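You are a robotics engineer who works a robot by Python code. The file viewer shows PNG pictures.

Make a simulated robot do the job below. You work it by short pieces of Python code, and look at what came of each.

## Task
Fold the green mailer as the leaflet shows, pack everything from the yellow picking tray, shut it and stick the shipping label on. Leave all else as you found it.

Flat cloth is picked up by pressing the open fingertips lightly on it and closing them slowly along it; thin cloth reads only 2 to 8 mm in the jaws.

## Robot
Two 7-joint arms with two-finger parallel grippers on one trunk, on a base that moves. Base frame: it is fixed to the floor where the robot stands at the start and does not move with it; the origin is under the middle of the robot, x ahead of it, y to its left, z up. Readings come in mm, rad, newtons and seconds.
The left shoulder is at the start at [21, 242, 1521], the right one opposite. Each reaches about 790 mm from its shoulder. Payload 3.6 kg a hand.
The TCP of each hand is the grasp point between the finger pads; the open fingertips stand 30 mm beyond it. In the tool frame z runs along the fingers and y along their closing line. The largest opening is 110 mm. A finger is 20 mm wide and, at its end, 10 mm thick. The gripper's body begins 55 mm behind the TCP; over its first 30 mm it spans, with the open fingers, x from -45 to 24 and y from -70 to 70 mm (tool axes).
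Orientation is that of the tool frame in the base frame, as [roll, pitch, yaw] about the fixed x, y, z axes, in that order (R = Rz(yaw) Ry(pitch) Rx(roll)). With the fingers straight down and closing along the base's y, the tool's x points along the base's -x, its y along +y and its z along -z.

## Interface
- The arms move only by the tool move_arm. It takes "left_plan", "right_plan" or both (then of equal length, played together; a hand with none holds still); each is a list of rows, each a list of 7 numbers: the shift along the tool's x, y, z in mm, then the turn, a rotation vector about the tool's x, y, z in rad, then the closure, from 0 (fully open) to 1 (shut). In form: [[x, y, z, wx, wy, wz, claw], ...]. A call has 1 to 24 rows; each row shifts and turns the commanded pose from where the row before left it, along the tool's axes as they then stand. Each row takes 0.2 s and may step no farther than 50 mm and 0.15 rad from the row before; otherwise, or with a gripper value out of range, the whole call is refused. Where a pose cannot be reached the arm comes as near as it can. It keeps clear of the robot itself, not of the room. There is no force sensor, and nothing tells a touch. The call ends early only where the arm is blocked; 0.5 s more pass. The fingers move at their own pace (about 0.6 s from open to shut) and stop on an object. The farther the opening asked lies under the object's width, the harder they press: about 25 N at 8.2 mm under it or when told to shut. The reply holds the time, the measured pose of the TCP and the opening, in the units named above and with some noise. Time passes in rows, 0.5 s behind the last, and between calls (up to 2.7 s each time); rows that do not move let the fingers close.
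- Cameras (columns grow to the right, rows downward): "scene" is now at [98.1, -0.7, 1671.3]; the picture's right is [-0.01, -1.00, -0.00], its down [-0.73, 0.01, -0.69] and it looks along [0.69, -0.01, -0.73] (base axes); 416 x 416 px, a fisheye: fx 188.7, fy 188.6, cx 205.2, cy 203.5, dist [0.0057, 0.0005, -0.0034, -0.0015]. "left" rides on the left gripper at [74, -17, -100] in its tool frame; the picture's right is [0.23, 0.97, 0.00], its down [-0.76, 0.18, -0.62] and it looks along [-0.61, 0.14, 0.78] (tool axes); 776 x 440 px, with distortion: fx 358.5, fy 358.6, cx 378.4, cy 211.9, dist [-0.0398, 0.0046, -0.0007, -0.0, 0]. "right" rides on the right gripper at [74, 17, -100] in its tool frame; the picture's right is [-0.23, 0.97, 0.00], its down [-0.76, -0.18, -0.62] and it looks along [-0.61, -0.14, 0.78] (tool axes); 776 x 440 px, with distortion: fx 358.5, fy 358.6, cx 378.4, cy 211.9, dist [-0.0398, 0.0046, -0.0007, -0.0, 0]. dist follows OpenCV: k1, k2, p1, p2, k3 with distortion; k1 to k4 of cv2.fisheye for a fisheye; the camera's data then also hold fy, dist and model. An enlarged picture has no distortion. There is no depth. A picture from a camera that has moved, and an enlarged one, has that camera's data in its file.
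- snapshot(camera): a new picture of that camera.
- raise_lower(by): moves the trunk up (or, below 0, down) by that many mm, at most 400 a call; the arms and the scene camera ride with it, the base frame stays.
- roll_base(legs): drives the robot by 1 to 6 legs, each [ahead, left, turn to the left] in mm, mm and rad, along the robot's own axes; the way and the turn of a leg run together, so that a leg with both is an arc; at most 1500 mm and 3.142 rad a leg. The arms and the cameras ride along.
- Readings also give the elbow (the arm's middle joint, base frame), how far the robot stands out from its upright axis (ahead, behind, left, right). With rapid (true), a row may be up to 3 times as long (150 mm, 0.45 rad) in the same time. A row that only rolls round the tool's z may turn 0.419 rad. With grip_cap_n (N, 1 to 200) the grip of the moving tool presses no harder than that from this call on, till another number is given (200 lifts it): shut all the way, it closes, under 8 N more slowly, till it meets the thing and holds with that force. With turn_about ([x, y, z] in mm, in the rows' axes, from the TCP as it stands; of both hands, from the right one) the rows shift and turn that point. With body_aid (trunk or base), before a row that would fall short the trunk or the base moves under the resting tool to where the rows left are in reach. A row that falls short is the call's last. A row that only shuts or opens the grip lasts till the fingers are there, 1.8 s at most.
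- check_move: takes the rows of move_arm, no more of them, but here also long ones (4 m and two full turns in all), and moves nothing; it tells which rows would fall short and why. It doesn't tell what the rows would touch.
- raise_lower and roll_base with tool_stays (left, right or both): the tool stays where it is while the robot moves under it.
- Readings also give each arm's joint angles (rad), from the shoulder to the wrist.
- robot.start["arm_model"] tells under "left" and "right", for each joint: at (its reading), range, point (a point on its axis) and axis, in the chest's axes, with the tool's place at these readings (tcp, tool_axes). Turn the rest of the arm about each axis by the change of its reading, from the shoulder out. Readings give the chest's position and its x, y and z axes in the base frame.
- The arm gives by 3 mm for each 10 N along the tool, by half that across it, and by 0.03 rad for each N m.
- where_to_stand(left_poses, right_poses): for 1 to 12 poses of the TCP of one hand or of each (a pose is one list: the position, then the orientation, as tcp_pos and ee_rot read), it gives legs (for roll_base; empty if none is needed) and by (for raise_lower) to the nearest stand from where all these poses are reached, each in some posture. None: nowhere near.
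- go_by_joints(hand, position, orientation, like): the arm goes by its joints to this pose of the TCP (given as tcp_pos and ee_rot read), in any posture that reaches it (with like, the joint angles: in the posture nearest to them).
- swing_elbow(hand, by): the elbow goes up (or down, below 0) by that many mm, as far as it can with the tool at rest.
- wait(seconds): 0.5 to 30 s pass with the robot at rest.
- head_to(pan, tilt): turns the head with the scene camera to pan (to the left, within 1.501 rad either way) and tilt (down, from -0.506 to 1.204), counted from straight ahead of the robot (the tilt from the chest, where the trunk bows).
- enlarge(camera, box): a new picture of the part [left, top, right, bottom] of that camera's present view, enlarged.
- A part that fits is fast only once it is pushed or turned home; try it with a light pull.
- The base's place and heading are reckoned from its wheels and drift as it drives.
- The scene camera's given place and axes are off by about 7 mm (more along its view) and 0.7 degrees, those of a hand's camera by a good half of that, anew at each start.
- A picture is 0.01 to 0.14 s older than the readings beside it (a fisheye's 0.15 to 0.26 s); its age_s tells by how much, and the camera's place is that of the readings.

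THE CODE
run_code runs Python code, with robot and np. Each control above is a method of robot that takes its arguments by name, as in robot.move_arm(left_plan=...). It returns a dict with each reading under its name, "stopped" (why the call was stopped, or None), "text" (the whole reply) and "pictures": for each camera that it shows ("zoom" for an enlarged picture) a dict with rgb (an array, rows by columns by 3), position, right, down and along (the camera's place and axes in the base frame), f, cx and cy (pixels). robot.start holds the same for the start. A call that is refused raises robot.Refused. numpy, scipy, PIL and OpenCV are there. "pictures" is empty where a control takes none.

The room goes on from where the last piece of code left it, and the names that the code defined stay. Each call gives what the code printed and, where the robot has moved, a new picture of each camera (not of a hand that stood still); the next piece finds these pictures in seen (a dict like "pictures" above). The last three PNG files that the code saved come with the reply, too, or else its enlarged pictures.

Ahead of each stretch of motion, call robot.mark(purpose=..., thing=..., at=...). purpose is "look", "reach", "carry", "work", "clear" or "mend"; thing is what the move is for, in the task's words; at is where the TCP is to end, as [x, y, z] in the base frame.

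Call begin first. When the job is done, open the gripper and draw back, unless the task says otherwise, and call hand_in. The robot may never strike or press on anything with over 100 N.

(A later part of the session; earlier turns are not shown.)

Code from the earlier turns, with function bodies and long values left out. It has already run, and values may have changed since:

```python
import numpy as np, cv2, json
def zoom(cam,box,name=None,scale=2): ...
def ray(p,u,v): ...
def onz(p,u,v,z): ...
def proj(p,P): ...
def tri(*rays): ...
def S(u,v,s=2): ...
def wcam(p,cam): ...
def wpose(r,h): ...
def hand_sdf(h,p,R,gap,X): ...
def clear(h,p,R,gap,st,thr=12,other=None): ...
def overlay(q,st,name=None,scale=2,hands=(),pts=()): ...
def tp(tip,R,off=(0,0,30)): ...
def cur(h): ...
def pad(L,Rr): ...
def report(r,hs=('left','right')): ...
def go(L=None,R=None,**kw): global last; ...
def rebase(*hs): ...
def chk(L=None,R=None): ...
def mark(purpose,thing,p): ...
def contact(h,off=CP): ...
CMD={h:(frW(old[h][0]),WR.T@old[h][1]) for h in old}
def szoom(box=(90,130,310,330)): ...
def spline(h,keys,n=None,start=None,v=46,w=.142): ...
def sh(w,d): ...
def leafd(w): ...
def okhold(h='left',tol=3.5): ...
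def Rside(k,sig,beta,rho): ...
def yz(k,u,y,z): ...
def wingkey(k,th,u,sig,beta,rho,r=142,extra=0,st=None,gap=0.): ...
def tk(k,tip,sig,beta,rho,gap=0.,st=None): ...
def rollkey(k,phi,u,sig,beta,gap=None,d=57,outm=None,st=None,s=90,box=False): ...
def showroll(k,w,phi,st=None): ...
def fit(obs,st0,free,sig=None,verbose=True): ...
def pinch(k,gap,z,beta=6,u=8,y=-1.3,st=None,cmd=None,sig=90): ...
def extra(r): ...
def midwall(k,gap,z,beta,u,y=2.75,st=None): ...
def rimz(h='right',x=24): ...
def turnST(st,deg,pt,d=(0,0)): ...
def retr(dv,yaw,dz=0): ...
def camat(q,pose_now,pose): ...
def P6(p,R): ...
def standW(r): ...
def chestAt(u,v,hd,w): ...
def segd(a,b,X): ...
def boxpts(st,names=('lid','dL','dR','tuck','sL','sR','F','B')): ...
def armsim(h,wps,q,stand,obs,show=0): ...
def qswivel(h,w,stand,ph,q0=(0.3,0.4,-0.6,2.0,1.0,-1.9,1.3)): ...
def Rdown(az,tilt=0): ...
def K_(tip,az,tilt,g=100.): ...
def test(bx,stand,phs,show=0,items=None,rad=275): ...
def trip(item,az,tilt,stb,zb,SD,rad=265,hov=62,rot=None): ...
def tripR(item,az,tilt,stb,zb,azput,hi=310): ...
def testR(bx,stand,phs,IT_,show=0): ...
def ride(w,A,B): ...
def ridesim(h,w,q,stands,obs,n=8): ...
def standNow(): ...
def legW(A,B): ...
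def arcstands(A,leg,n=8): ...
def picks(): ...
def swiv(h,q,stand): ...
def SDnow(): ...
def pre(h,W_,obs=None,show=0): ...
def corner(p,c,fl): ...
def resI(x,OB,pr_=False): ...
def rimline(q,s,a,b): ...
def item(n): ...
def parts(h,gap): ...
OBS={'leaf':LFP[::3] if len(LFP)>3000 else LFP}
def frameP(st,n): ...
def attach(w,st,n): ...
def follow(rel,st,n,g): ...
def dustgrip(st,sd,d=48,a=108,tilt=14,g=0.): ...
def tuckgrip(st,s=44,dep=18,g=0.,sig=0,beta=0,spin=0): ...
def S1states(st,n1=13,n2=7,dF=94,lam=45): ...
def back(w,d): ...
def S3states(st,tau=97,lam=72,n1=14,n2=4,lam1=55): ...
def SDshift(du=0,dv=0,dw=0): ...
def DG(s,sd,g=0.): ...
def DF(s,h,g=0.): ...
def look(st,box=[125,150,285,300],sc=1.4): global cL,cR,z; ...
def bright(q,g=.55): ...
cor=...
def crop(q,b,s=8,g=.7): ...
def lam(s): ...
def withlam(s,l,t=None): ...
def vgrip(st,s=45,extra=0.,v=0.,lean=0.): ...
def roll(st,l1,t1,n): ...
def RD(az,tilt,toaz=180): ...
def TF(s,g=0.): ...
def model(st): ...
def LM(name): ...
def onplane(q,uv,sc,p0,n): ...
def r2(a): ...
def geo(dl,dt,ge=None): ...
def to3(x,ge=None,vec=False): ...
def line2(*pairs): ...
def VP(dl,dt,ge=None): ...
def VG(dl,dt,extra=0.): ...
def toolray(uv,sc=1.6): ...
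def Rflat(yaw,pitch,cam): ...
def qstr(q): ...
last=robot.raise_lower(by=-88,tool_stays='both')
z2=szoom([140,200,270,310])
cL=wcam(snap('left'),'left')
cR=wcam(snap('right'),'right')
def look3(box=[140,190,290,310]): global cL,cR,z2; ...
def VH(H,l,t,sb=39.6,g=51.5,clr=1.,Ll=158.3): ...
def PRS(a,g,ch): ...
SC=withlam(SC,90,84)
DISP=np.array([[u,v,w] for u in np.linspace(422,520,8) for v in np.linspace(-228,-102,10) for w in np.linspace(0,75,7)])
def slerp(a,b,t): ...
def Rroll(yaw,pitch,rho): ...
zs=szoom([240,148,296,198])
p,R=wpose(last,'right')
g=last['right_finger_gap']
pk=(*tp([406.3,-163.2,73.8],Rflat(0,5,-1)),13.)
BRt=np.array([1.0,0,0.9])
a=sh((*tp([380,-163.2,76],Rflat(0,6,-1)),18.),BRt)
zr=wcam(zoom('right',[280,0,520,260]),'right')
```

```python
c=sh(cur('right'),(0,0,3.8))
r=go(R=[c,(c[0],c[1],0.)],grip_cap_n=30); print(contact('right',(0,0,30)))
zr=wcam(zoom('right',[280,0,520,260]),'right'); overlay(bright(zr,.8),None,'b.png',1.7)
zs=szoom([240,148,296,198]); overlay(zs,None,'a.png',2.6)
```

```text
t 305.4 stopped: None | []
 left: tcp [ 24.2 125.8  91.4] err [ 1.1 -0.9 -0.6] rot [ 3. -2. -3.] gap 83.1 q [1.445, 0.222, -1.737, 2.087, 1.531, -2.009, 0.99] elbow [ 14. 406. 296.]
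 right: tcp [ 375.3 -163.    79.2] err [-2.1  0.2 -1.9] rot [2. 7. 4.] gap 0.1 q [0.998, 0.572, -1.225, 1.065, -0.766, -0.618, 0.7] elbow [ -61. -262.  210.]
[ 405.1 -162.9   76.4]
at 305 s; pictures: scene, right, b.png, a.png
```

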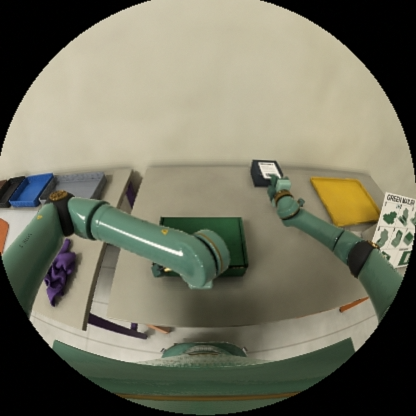

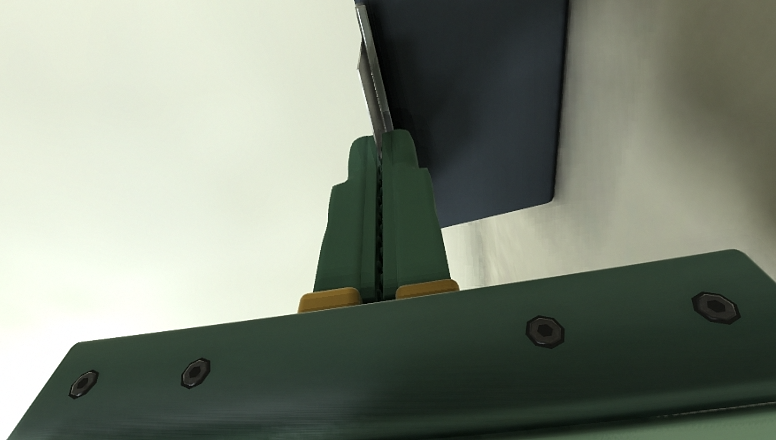

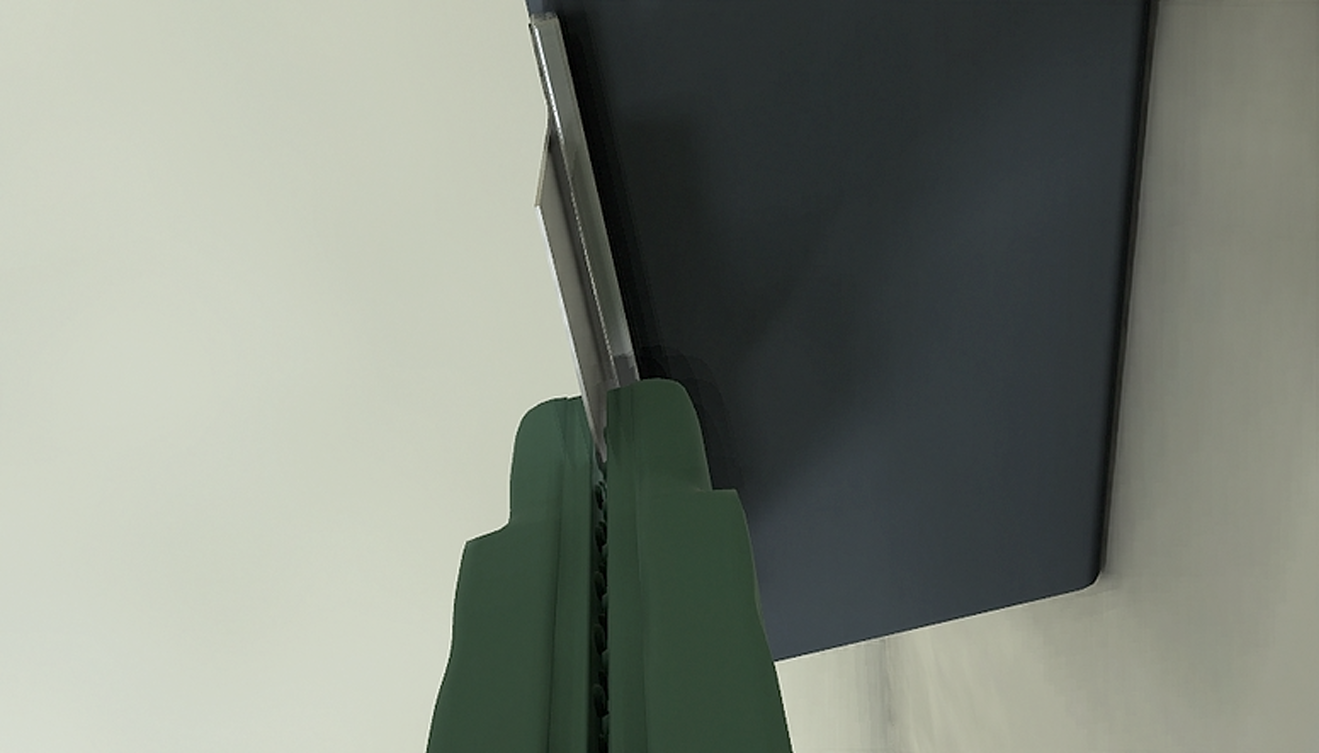

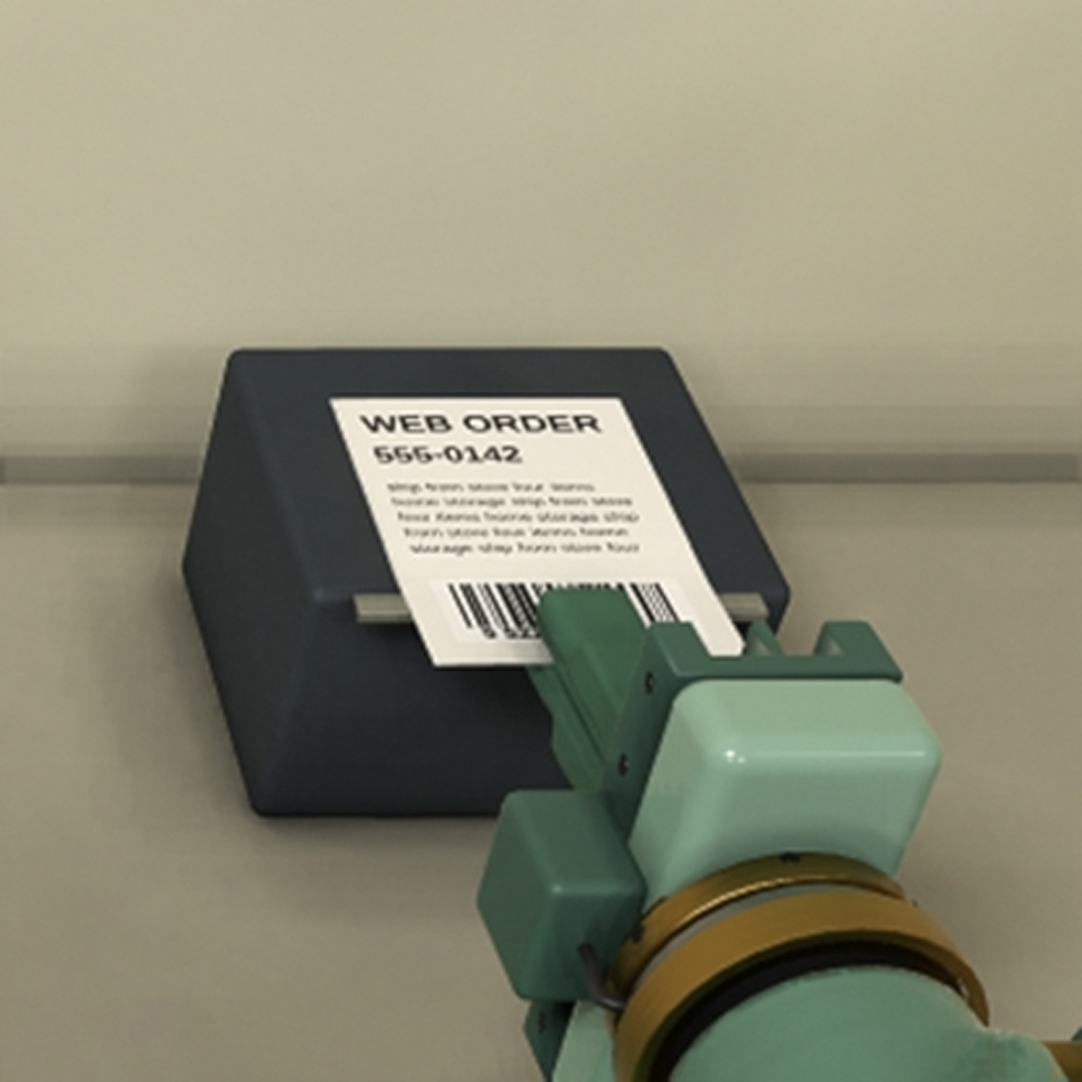

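```python
t0=CMD['right'][0]+CMD['right'][1]@[0,0,30]
A=[(*tp(t0+[du,0,dw],Rflat(0,pt,-1)),0.) for du,dw,pt in((1.5,8,10),(4,17,15),(7,27,19),(9.5,38,22))]
pre('right',A,{'disp':DISP})
mark('carry',"the shipping label",A[-1][0])
r=go(R=A); print(contact('right',(0,0,30)))
zr=wcam(zoom('right',[280,0,520,260]),'right'); overlay(bright(zr,.8),None,'b.png',1.7)
zs=szoom([240,140,300,198]); overlay(zs,None,'a.png',2.6)
```

```text
4 rows {'hand/disp': (15, 0)} swivel 87 [ 1.3  0.7 -1.5  1.2  0.2 -0.7  0. ]
t 306.6 stopped: None | []
 left: tcp [ 24.3 125.8  91.3] err [ 1.2 -0.9 -0.7] rot [ 3. -2. -3.] gap 83.2 q [1.445, 0.222, -1.737, 2.087, 1.529, -2.009, 0.99] elbow [ 14. 406. 296.]
 right: tcp [ 387.4 -161.7  124.2] err [-1.6  1.5 -3.5] rot [1. 0. 1.] gap 0.1 q [1.302, 0.674, -1.482, 1.225, 0.211, -0.644, 0.058] elbow [ -36. -289.  281.]
[ 415.2 -161.7  113. ]
at 307 s; pictures: scene, right, b.png, a.png
```

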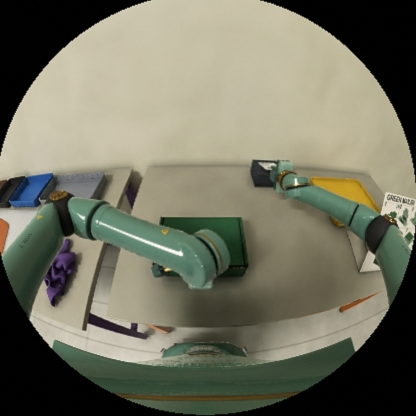

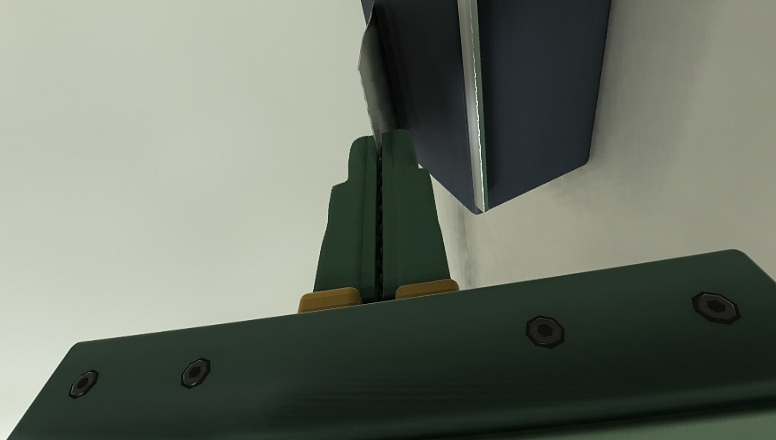

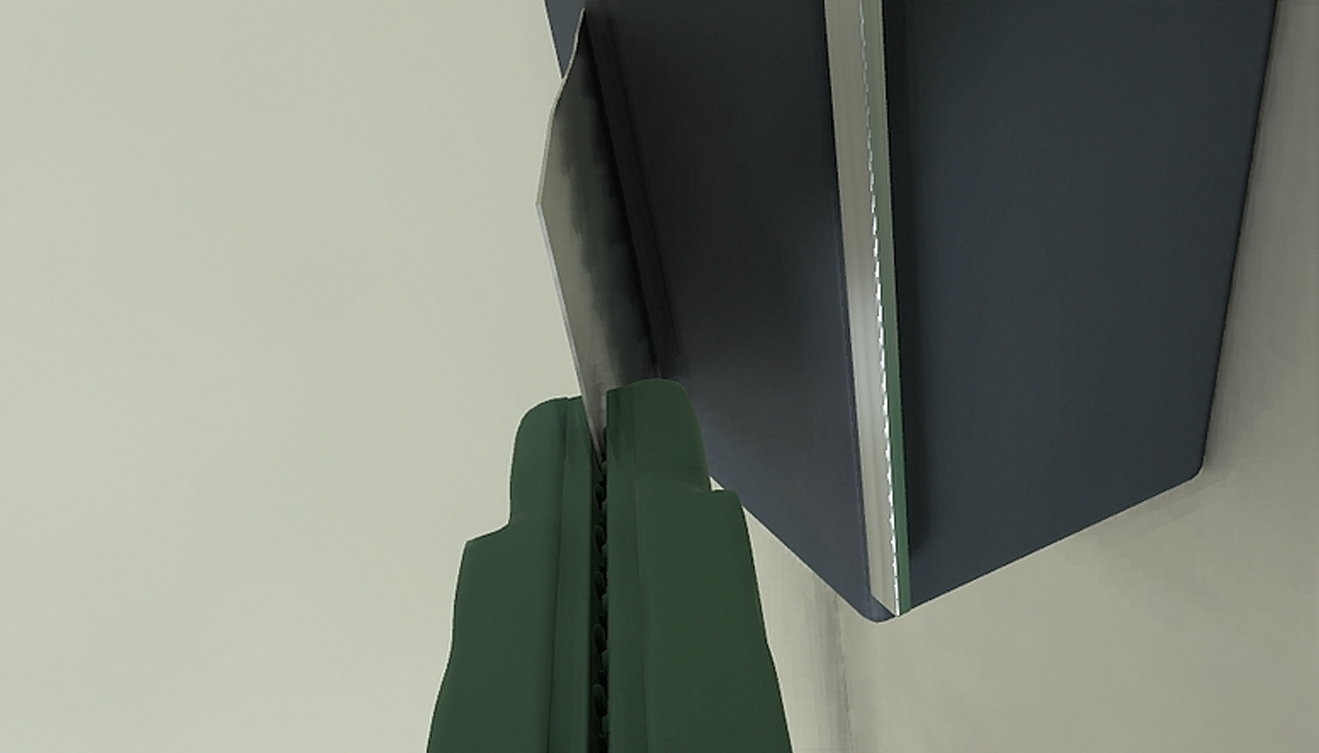

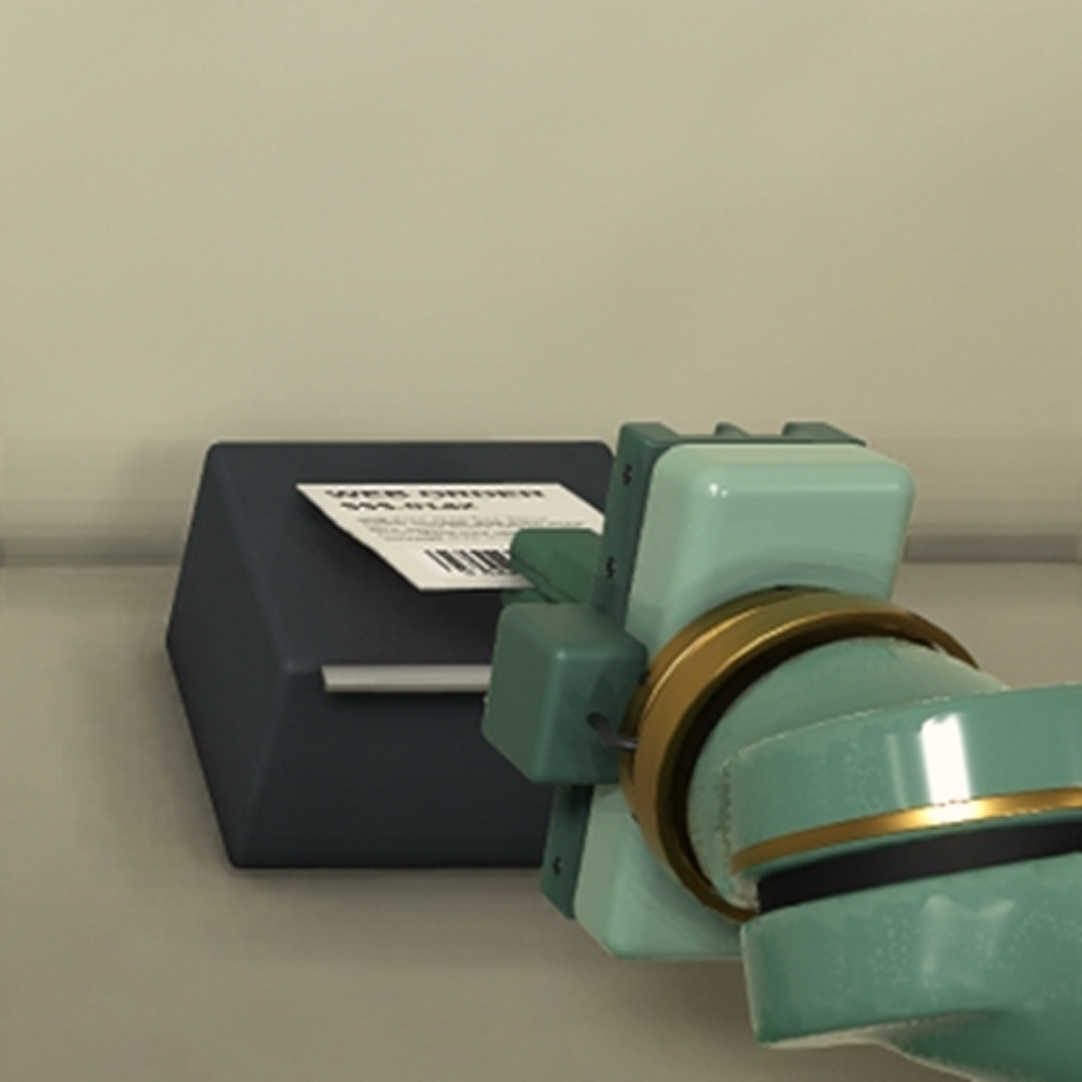

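```python
p,R=wpose(last,'right')
for a,b in(((297,484),(657,378)),((560,483),(585,9))):
    X,e=tri(ray(zs,*S(*a,2.6)),ray(zr,*S(*b,1.7))); print(X.round(1),np.round(e,1),'tool',(R.T@(X-p)).round(1))
for uv in((538,205),(553,110),(575,50),(585,9)):
    o,d=ray(zr,*S(*uv,1.7)); o=R.T@(o-p); d=R.T@d; X=o+d*(38-o[0])/d[0]; print('right edge in tool',X.round(1),(p+R@X).round(1))
print(onz(zs,*S(240,866,2.6),0).round(1))
```

```text
[ 503.6 -124.3   76.5] [0. 0.] tool [-37.2   0.7 125.7]
[ 502.6 -199.9   76.4] [0.9 0.9] tool [ 38.4   1.1 124.7]
right edge in tool [38.  -1.1 12.7] [ 399.6 -199.7  120.4]
right edge in tool [38.  -1.1 51.2] [ 435.2 -199.6  106. ]
right edge in tool [38.   0.9 87.5] [ 468.2 -199.6   90.5]
right edge in tool [ 38.    2.  124.5] [ 502.1 -199.6   75.7]
[ 424.  -107.4    0. ]
at 307 s; pictures: none, as the robot has not moved
```

```python
SC=withlam(dict(SC,u=109.5),92.,84)
def LP(u,w,pt,v=128.,g=0.,yaw=0.): return (*tp([u,v,w],Rflat(yaw,pt,-1)),g)
keysR=[LP(395,140,18,-155),LP(250,168,14,-50),LP(105,160,12,85),LP(69,128,12)]
Wq=spline('right',keysR); pre('right',Wq,{'disp':DISP,'leaf':OBS['leaf']},3)
cl=cur('left')
keysL=[(cl[0]+[4,0,32],cl[1],80.),(*tp([105,135,150],RD(50,10)),55.),(*tp([152,128,150],RD(0,0)),30.)]
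WL=spline('left',keysL); pre('left',WL,{'leaf':OBS['leaf']},3)
L_,R_=pad(WL,Wq)
for a,b in zip(L_,R_):
    far=b[0]+b[1]@[0,8,125]; X=np.array([b[0]+b[1]@[x,0,z_] for x in(-38,0,38) for z_ in(12,70,125)])
    print(a[0].round(),b[0].round(),'far',far.round(),'label/left',round(min(d.min() for d in hand_sdf('left',*a,X).values())),'|',clear('left',*a,SC,thr=14),'|',clear('right',*b,SC,thr=22,other=('left',*a)))
chk(L_+[L_[-1]]*2,R_+[LP(69,108,12),LP(67,93,12)])
```

```text
0 [ 358. -151.  152.] [1.25, 0.76, -1.41, 1.45, 0.14, -0.81, 0.15] el [ -54. -313.  277.] {}
3 [253. -76. 174.] [1.11, 0.81, -1.35, 1.96, 0.16, -1.33, 0.32] el [ -77. -324.  253.] {}
6 [152.  10. 174.] [0.92, 0.61, -1.35, 2.21, 0.14, -1.84, 0.42] el [ -82. -275.  193.] {'lim': 31}
9 [ 63.  99. 160.] [0.72, 0.29, -1.46, 2.2, -0.0, -2.18, 0.46] el [-107. -181.  127.] {'q6': 22, 'lim': 31}
10 [ 40. 128. 134.] [0.66, 0.21, -1.53, 2.1, -0.08, -2.2, 0.51] el [-122. -154.  113.] {'q6': 20, 'lim': 42}
11 rows {'q6': (20, 10), 'lim': (28, 8)} swivel 39 [ 0.7  0.2 -1.5  2.1 -0.1 -2.2  0.5]
0 [ 29. 127. 129.] [1.53, 0.23, -1.68, 2.11, 1.66, -2.03, 0.97] el [ 22. 409. 322.] {'q6': 37, 'lim': 40}
3 [ 69. 132. 169.] [1.57, 0.28, -1.52, 1.98, 1.85, -2.02, 0.36] el [ 22. 424. 338.] {'q6': 38}
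6 [107. 135. 180.] [1.54, 0.26, -1.42, 1.77, 1.97, -2.08, -0.19] el [ 22. 418. 332.] {'q6': 32}
9 [133. 133. 180.] [1.49, 0.22, -1.32, 1.6, 2.02, -2.15, -0.69] el [ 22. 405. 318.] {'q6': 25}
12 [152. 128. 180.] [1.46, 0.14, -1.26, 1.42, 2.09, -2.26, -1.13] el [ 23. 381. 313.] {'q6': 14}
13 rows {'q6': (14, 12)} swivel 69 [ 1.5  0.1 -1.3  1.4  2.1 -2.3 -1.1]
[ 29. 127. 129.] [ 358. -151.  152.] far [ 475. -151.  107.] label/left 366 | tip-/F:14 | 
[ 39. 128. 145.] [ 324. -131.  162.] far [ 441. -131.  119.] label/left 319 |  | 
[ 53. 130. 159.] [ 288. -105.  170.] far [ 407. -105.  128.] label/left 265 |  | 
[ 69. 132. 169.] [253. -76. 174.] far [372. -76. 134.] label/left 209 |  | 
[ 84. 134. 176.] [219. -48. 175.] far [338. -48. 137.] label/left 158 |  | 
[ 97. 135. 179.] [185. -20. 175.] far [305. -20. 138.] label/left 109 |  | 
[107. 135. 180.] [152.  10. 174.] far [272.  10. 137.] label/left 62 |  | 
[116. 135. 180.] [120.  40. 171.] far [240.  40. 136.] label/left 22 |  | body/o:boss:24
[125. 134. 180.] [ 90.  70. 168.] far [210.  70. 134.] label/left 6 |  | tip-/o:fin+:22 tip-/o:tip+:24
[133. 133. 180.] [ 63.  99. 160.] far [184.  99. 126.] label/left 8 |  | 
[140. 132. 180.] [ 40. 128. 134.] far [160. 128. 100.] label/left 35 |  | 
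[147. 130. 180.] [ 40. 128. 134.] far [160. 128. 100.] label/left 41 |  | 
[152. 128. 180.] [ 40. 128. 134.] far [160. 128. 100.] label/left 44 |  | 
15 rows: right hand would fall short: row 10, 11 (row 10: the arm would meet the robot's body; short by 19.0 mm and 0.0 rad; the last pose is in reach with the trunk moved by 50.0 mm; with body_aid the robot looks for a place from which the rows are in reach)
at 307 s; pictures: scene
```

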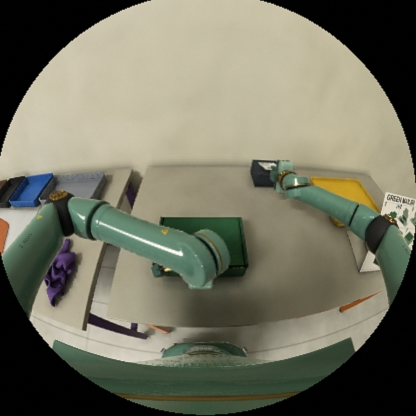

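```python
pr0=wpose(last,'right'); pl0=wpose(last,'left')
mark('carry',"the shipping label",pr0[0]+[0,0,100])
last=robot.raise_lower(by=100); rebase('left','right'); report(last); print(extra(last)); print(wpose(last,'left')[0]-pl0[0],wpose(last,'right')[0]-pr0[0],np.round(standNow(),1))
look3([140,140,310,310])
```

```text
t 308.4 stopped: None | []
 left: tcp [ 24.  126.9 191.3] err [0. 0. 0.] rot [0. 0. 0.] gap 83.1 q [1.58, 0.187, -1.908, 2.009, 1.506, -1.7, 0.888] elbow [  3. 397. 454.]
 right: tcp [ 389.5 -164.5  223.8] err [0. 0. 0.] rot [0. 0. 0.] gap 0.1 q [1.075, 0.532, -1.093, 1.026, 0.286, -0.553, -0.393] elbow [ -56. -256.  346.]
['time_s: 308.4']
[ -0.3   1.1 100. ] [ 2.1 -2.8 99.6] [-352.8  120.9    0.4  485.8]
at 308 s; pictures: scene, right, left, a.png, b.png, c.png
```

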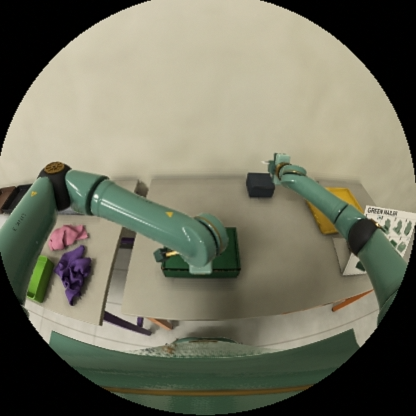

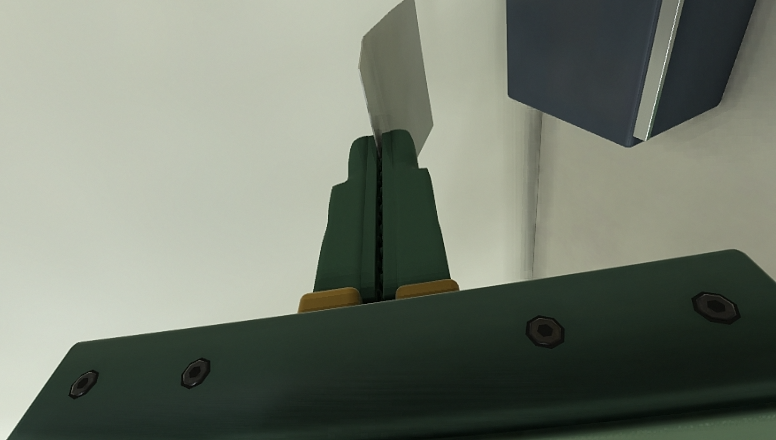

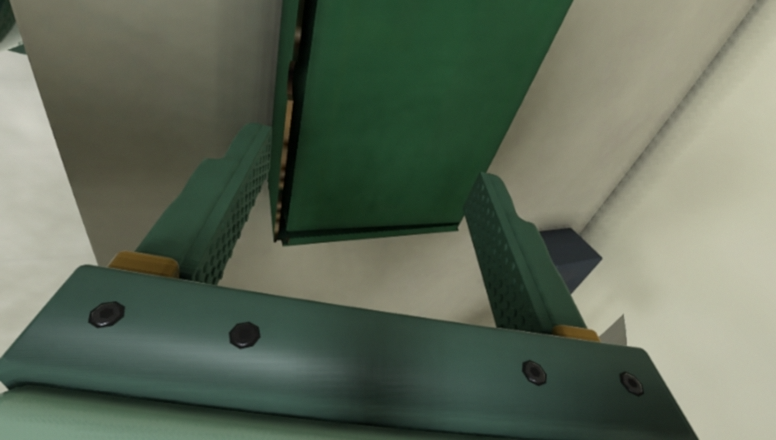

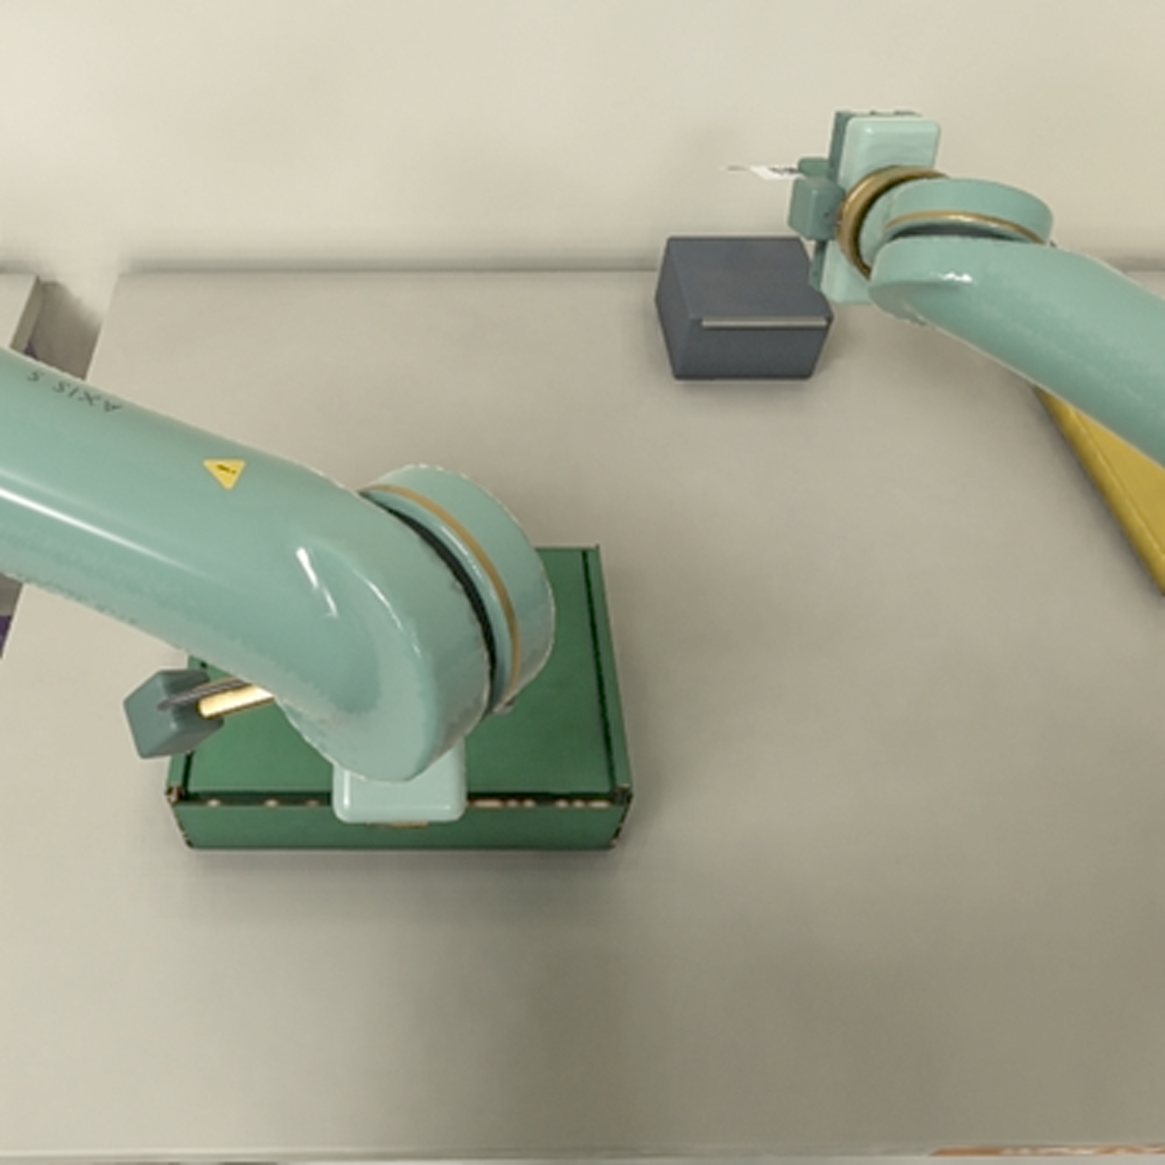

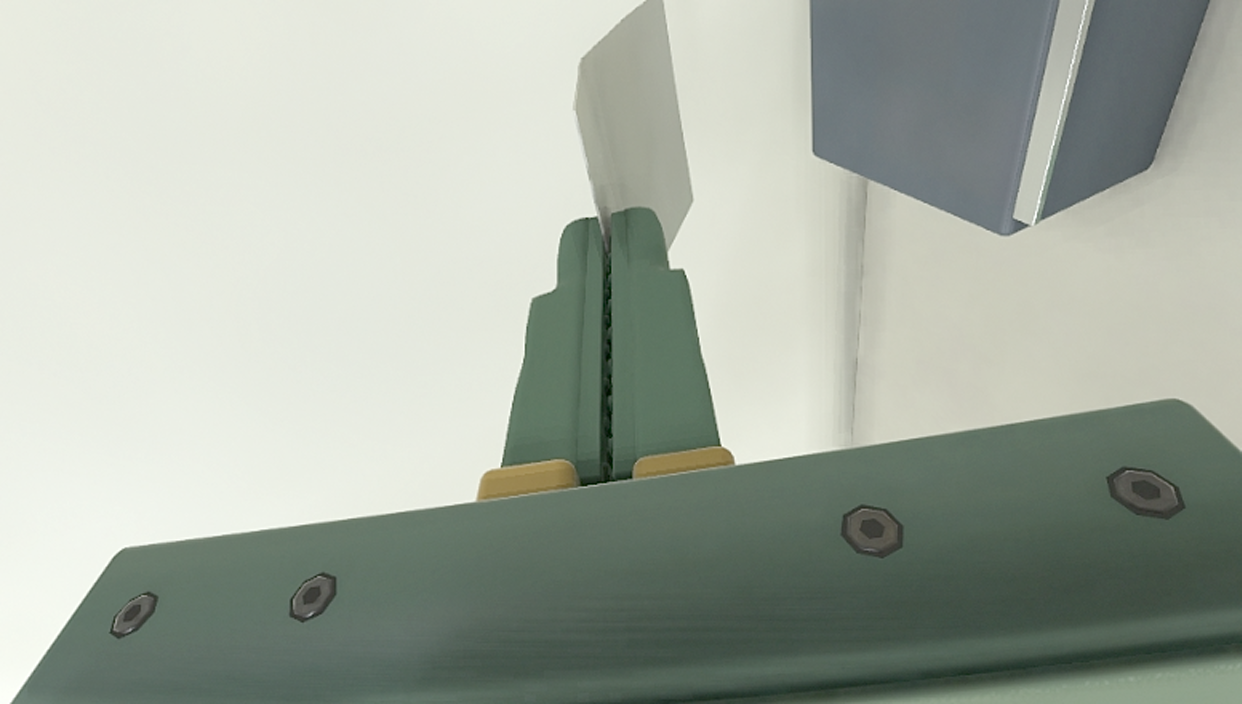

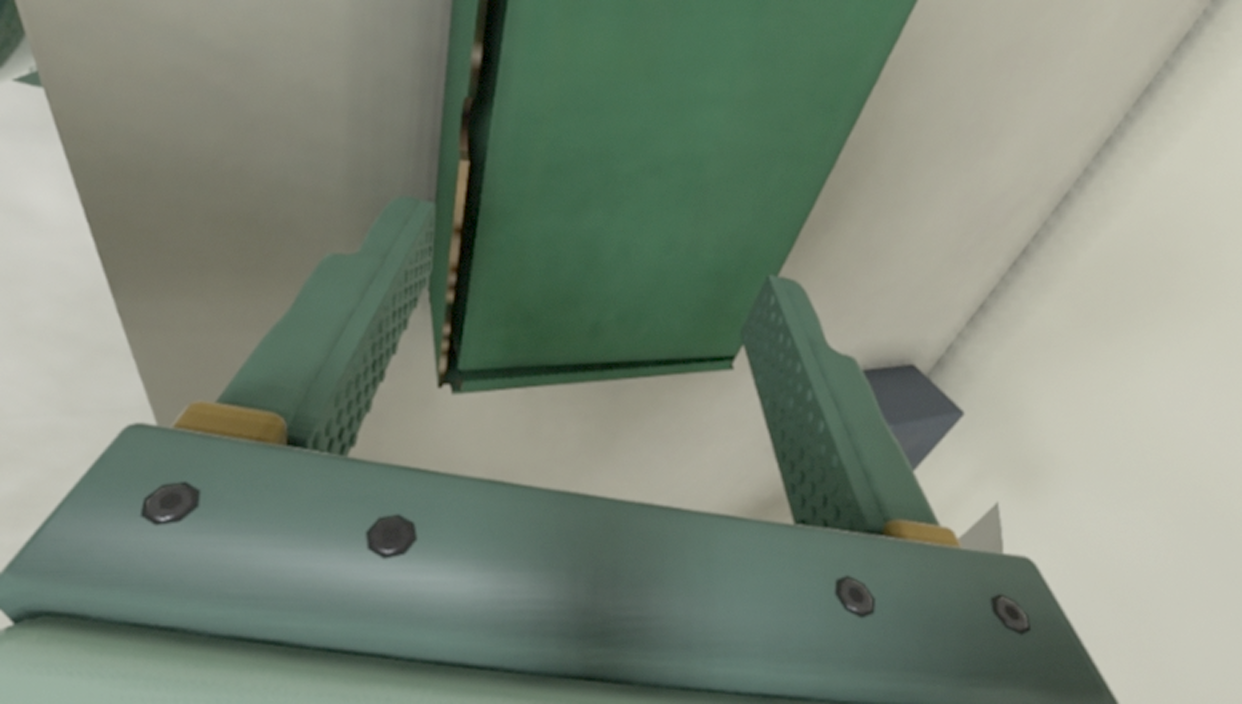

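```python
p,R=wpose(last,'right')
def edgept(q,uv,sc,x):
    o,d=ray(q,*S(*uv,sc)); o=R.T@(o-p); d=R.T@d; return o+d*(x-o[0])/d[0]
for uv,x in(((574,104),38.4),((581,60),38.4),((615,25),38.4),((662,-3),38.4),((692,200),-37.2)): print(edgept(cR,uv,1.6,x).round(1))
for nm,uv,w_ in(('lid FL',(187,789),79),('lid FR',(610,791),79),('lid BR',(583,549),84),('front L',(175,804),81),('front R',(622,805),81)): print(nm,onz(z2,*S(*uv,2.8),w_).round(1))
print(tri(ray(z2,*S(610,791,2.8)),ray(cL,*S(459,369,1.6))))
Lv=lambda du=0:0
keysR=[LP(330,200,17,-115),LP(190,178,12,-5),LP(88,158,9,98),LP(72,140,8)]
Wq=spline('right',keysR); pre('right',Wq,{'disp':DISP,'leaf':OBS['leaf']},3)
keysL=[(*tp([95,150,178],RD(55,10)),60.),(*tp([160,128,172],RD(0,0)),30.)]
WL=spline('left',keysL); pre('left',WL,{'leaf':OBS['leaf']},3)
L_,R_=pad(WL,Wq)
for a,b in zip(L_,R_):
    far=b[0]+b[1]@[0,26,121]; X=np.array([b[0]+b[1]@[x,y,z_] for x in(-38,0,38) for y,z_ in((0,12),(5,70),(20,122))])
    print(a[0].round(),b[0].round(),'far',far.round(),'label/left',round(min(d.min() for d in hand_sdf('left',*a,X).values())),'|',clear('left',*a,SC,thr=14),'|',clear('right',*b,SC,thr=22,other=('left',*a)))
chk(L_+[L_[-1]]*3,R_+[LP(72,120,8),LP(69,105,11),LP(67,92,13)])
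```

```text
[38.4  0.1  6.4]
[38.4 -0.  37.1]
[38.4  7.4 66. ]
[38.4 20.9 89.4]
[-37.2  21.9 117. ]
lid FL [ 27.2 245.2  79. ]
lid FR [24.2 14.8 79. ]
lid BR [182.7  11.8  84. ]
front L [ 18. 250.  81.]
front R [15.6  9.7 81. ]
(array([23.1, 15.1, 79.9]), [0.6863229423805356, 0.6863229423805004])
0 [ 352. -145.  217.] [0.93, 0.59, -1.0, 1.27, 0.13, -0.69, -0.24] el [ -84. -272.  317.] {}
3 [246. -76. 199.] [0.6, 0.59, -0.9, 1.72, -0.15, -1.02, -0.01] el [-148. -274.  259.] {}
6 [149.   5. 182.] [0.37, 0.45, -0.97, 1.91, -0.41, -1.26, 0.09] el [-199. -235.  211.] {}
9 [ 60.  95. 164.] [0.22, 0.24, -1.13, 1.87, -0.7, -1.43, 0.19] el [-245. -169.  180.] {}
10 [ 42. 128. 144.] [0.19, 0.15, -1.18, 1.75, -0.81, -1.45, 0.28] el [-254. -141.  176.] {}
11 rows {} swivel 14 [ 0.2  0.1 -1.2  1.8 -0.8 -1.4  0.3]
0 [ 39. 134. 196.] [1.58, 0.24, -1.88, 1.98, 1.54, -1.65, 0.65] el [  1. 412. 457.] {}
3 [ 80. 149. 207.] [1.59, 0.3, -1.8, 1.81, 1.71, -1.59, -0.04] el [ -2. 429. 460.] {}
6 [114. 149. 207.] [1.54, 0.27, -1.72, 1.61, 1.83, -1.61, -0.63] el [ -1. 421. 449.] {}
9 [144. 140. 205.] [1.5, 0.19, -1.65, 1.38, 1.92, -1.68, -1.17] el [  1. 397. 437.] {}
11 [160. 128. 202.] [1.47, 0.1, -1.61, 1.19, 1.97, -1.75, -1.51] el [  2. 367. 429.] {}
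12 rows {} swivel 87 [ 1.5  0.1 -1.6  1.2  2.  -1.8 -1.5]
[ 39. 134. 196.] [ 352. -145.  217.] far [ 457. -145.  152.] label/left 352 |  | 
[ 54. 141. 201.] [ 316. -124.  211.] far [ 423. -124.  149.] label/left 303 |  | 
[ 67. 146. 205.] [ 281. -101.  205.] far [ 389. -101.  146.] label/left 255 |  | 
[ 80. 149. 207.] [246. -76. 199.] far [356. -76. 143.] label/left 207 |  | 
[ 92. 150. 208.] [213. -50. 194.] far [324. -50. 139.] label/left 163 |  | 
[103. 150. 208.] [181. -23. 188.] far [293. -23. 136.] label/left 119 |  | 
[114. 149. 207.] [149.   5. 182.] far [262.   5. 132.] label/left 77 |  | 
[125. 147. 207.] [117.  34. 177.] far [231.  34. 129.] label/left 41 |  | 
[134. 144. 206.] [ 86.  64. 172.] far [201.  64. 125.] label/left 27 |  | 
[144. 140. 205.] [ 60.  95. 164.] far [176.  95. 119.] label/left 34 |  | 
[152. 135. 204.] [ 42. 128. 144.] far [158. 128. 102.] label/left 53 |  | 
[160. 128. 202.] [ 42. 128. 144.] far [158. 128. 102.] label/left 59 |  | 
15 rows: every row is in reach
at 308 s; pictures: scene
```

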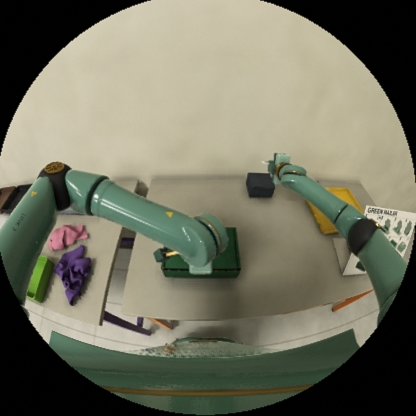

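```python
YB=-0.75
keysR=[LP(330,200,17,-115),LP(190,178,12,-5),LP(88,157,9,98,yaw=YB),LP(71,136,8,129.7,yaw=YB)]
Wq=spline('right',keysR)
keysL=[(*tp([95,150,178],RD(55,10)),60.),(*tp([156,128.3,168],RD(YB,0)),30.)]
WL=spline('left',keysL)
mark('carry',"the shipping label",LP(67,93,12,129.7)[0])
r=go(L=WL,R=Wq); print(contact('right',(0,0,30)),contact('left',(0,0,30)))
look3([150,205,255,300])
```

```text
t 311.1 stopped: None | []
 left: tcp [155.9 126.7 200.3] err [-0.1 -1.6  2.3] rot [ 2.  6. -2.] gap 30.0 q [1.459, 0.099, -1.597, 1.185, 1.967, -1.763, -1.524] elbow [ -0. 369. 428.]
 right: tcp [ 40.3 132.5 143.5] err [-0.9  2.4  3.3] rot [-9.  1. -1.] gap 0.1 q [0.185, 0.126, -1.176, 1.73, -0.819, -1.459, 0.272] elbow [-260. -136.  177.]
[ 70.1 132.  139.3] [155.7 126.7 170.3]
at 311 s; pictures: scene, right, left, a.png, b.png, c.png
```

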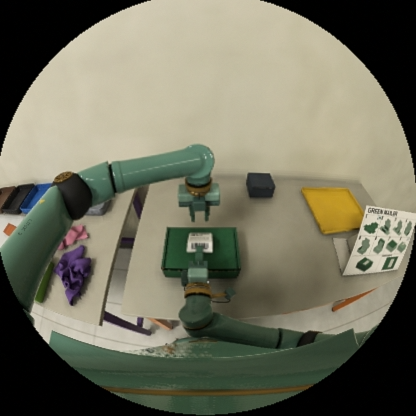

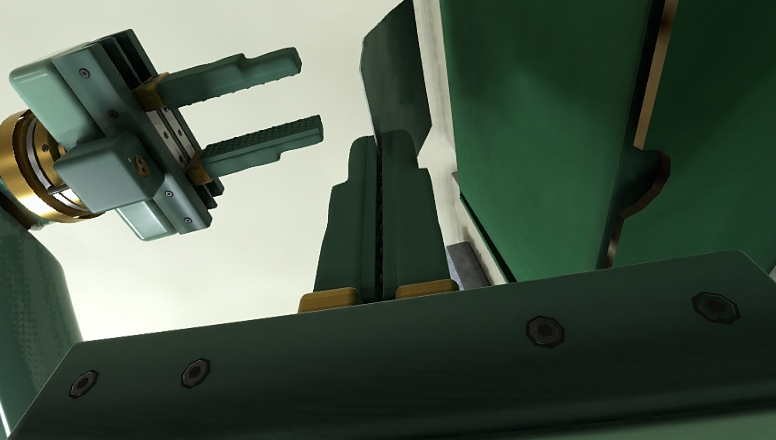

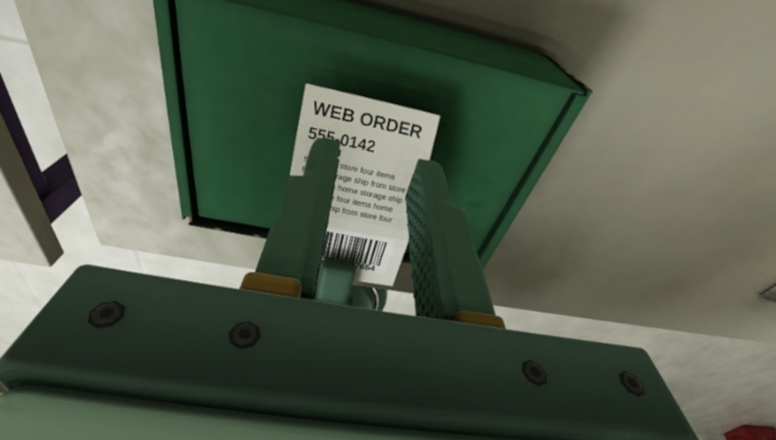

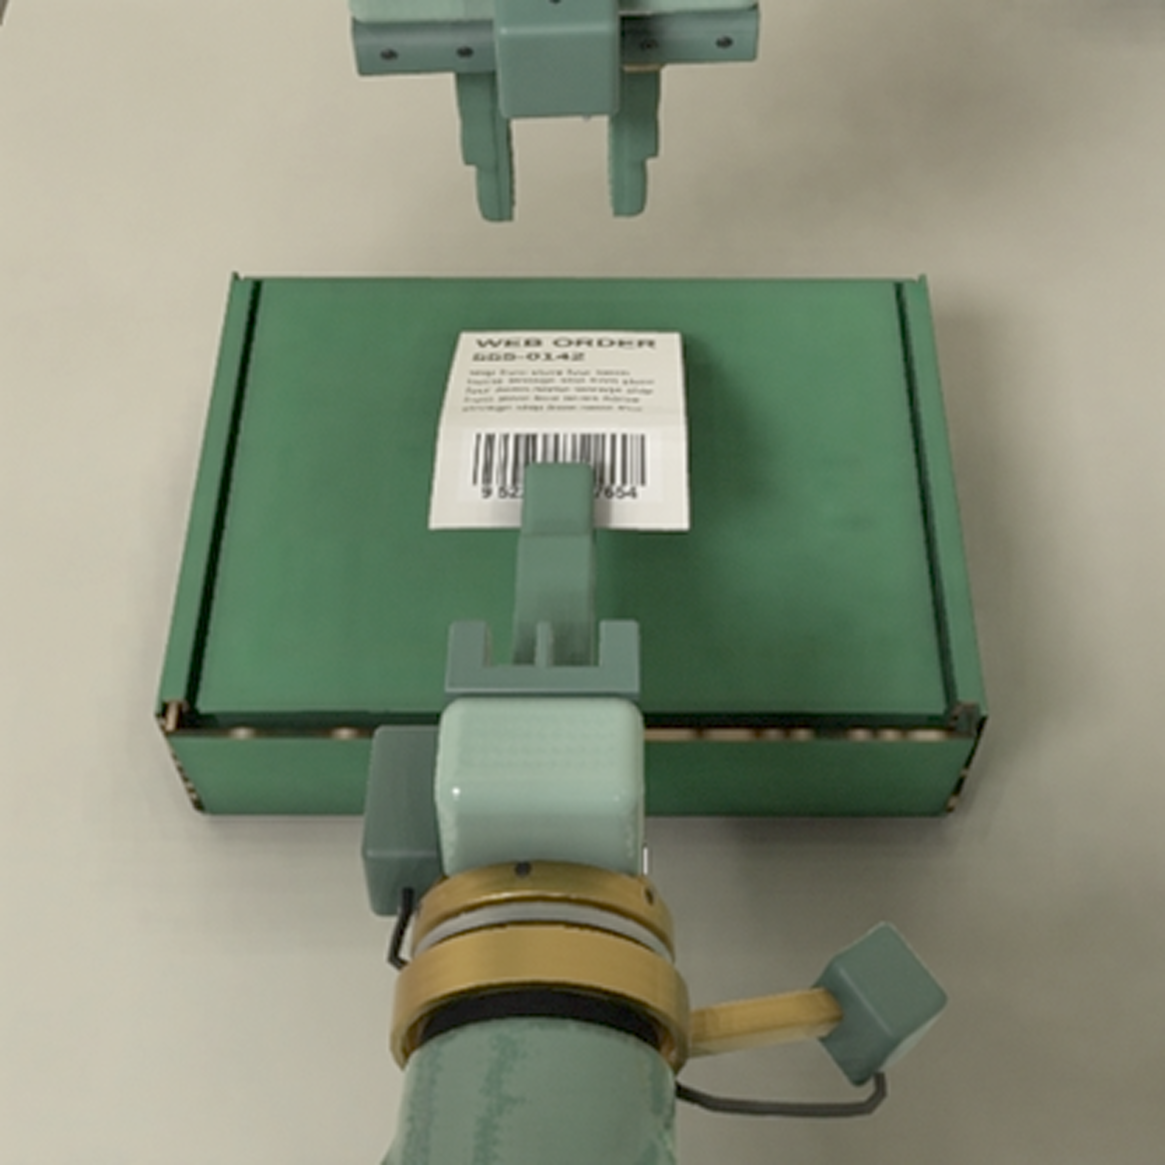

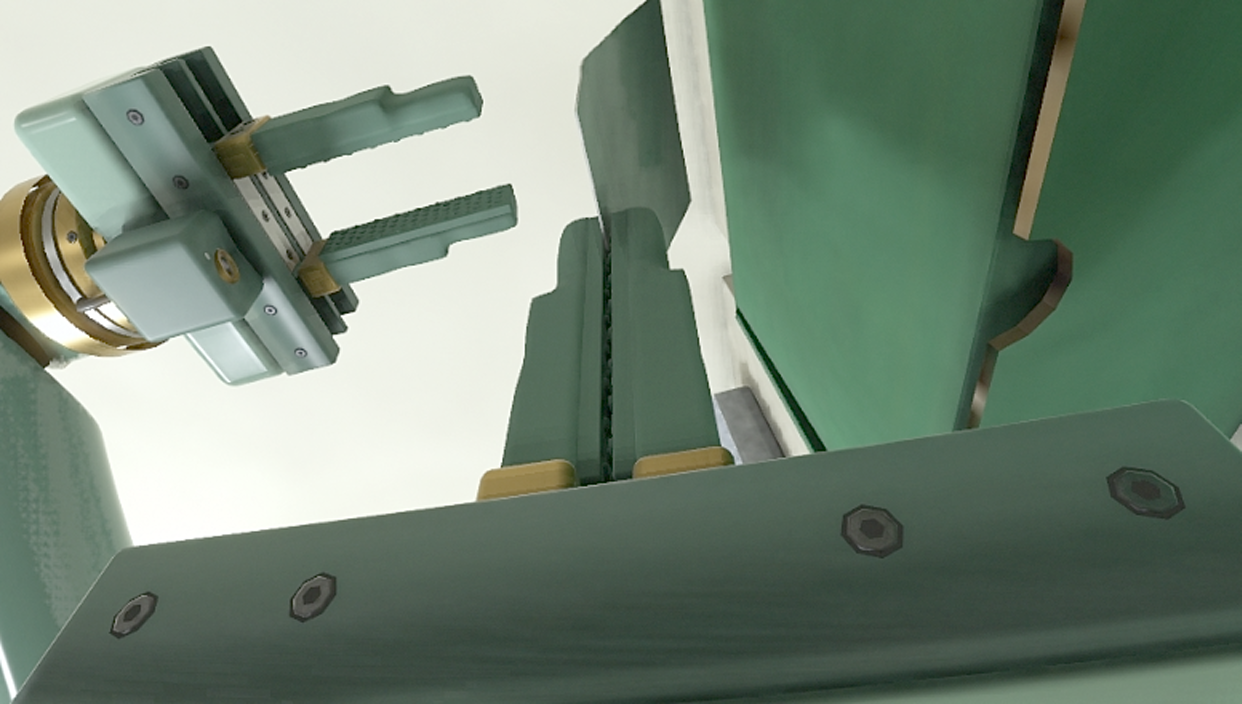

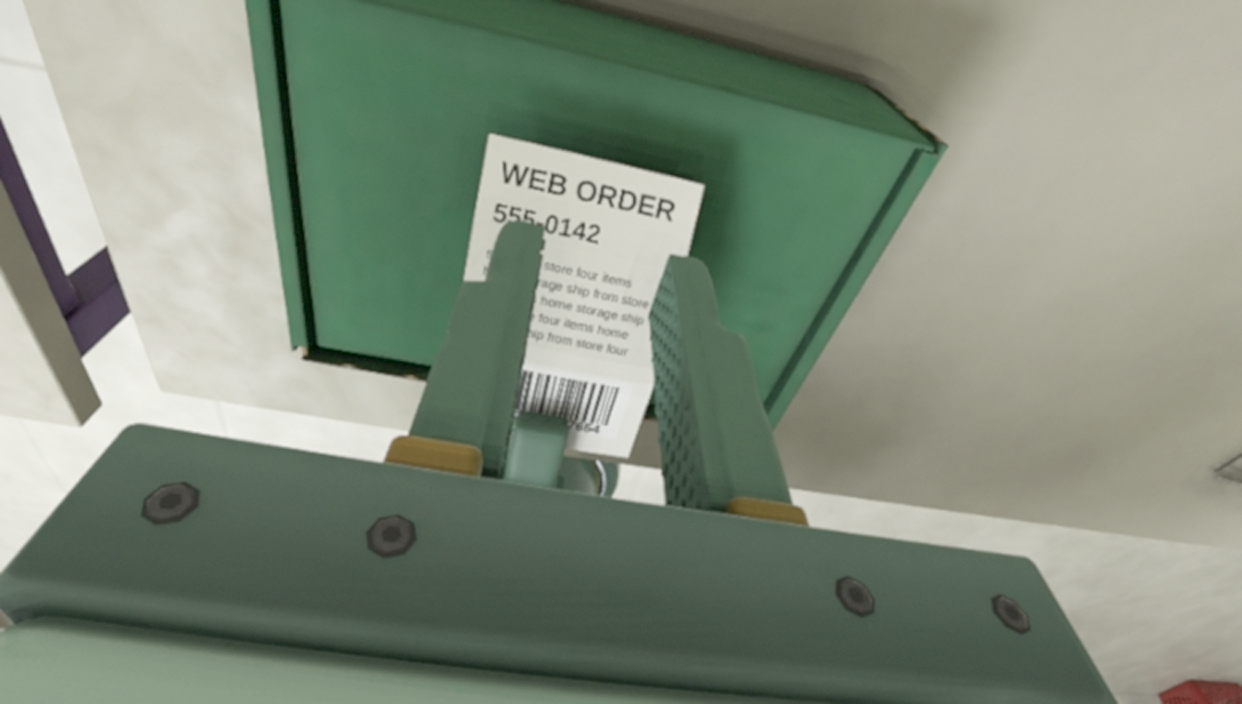

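```python
FC=[]
for a,b in(((461,332),(490,134)),((679,333),(704,185)),((690,529),(629,458))):
    X,e=tri(ray(z2,*S(*a,2.8)),ray(cL,*S(*b,1.6))); print('label',X.round(1),np.round(e,1)); FC.append(X)
for nm,a,b in(('lid BR',(895,282),(916,147)),('lid FL',(197,711),(316,346))):
    X,e=tri(ray(z2,*S(*a,2.8)),ray(cL,*S(*b,1.6))); print(nm,X.round(1),np.round(e,1))
LC={k:onz(z2,*S(*uv,2.8),w_) for k,uv,w_ in(('BL',(262,280),84),('BR',(895,282),84),('FL',(197,711),79.5),('FR',(945,713),79.5))}
print({k:v.round(1).tolist() for k,v in LC.items()}); c0=np.mean(list(LC.values()),0); print('centre',c0.round(1),'yaw',np.degrees(np.arctan2(*( (LC['BL']+LC['BR']-LC['FL']-LC['FR'])[[1,0]]))),-np.degrees(np.arctan2(*((LC['BL']+LC['FL']-LC['BR']-LC['FR'])[[0,1]]))))
p,R=wpose(last,'right'); print([ (R.T@(X-p)).round(1) for X in FC], 'tool yaw',np.degrees(np.arctan2(R[1,2],R[0,2])),'roll',np.degrees(np.arcsin(R[2,0])))
print('crease by right cam',line2((cR,(1000,170),1.6),(z2,(300,711),2.8)))
```

```text
label [153.7 167.7  94.4] [0.2 0.2]
label [152.6  90.4  95.4] [1.5 1.5]
label [ 51.   93.1 142.2] [0.4 0.4]
lid BR [181.3  12.4  84. ] [0.7 0.7]
lid FL [ 24.7 243.4  80.4] [0.1 0.1]
{'BL': [184.2, 242.3, 84.0], 'BR': [181.7, 11.7, 84.0], 'FL': [25.1, 243.4, 79.5], 'FR': [22.6, 14.2, 79.5]}
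centre [103.4 127.9  81.8] yaw -0.6466053418120414 -0.619796399963762
[array([-37.3,  32.6, 118.6]), array([ 40.1,  32.3, 118.5]), array([39.3,  0.1, 11.4])] tool yaw -0.8982830495737015 roll 0.515662015617746
crease by right cam (array([26.3, 78.3]), array([0., 0.]))
at 311 s; pictures: none, as the robot has not moved
```

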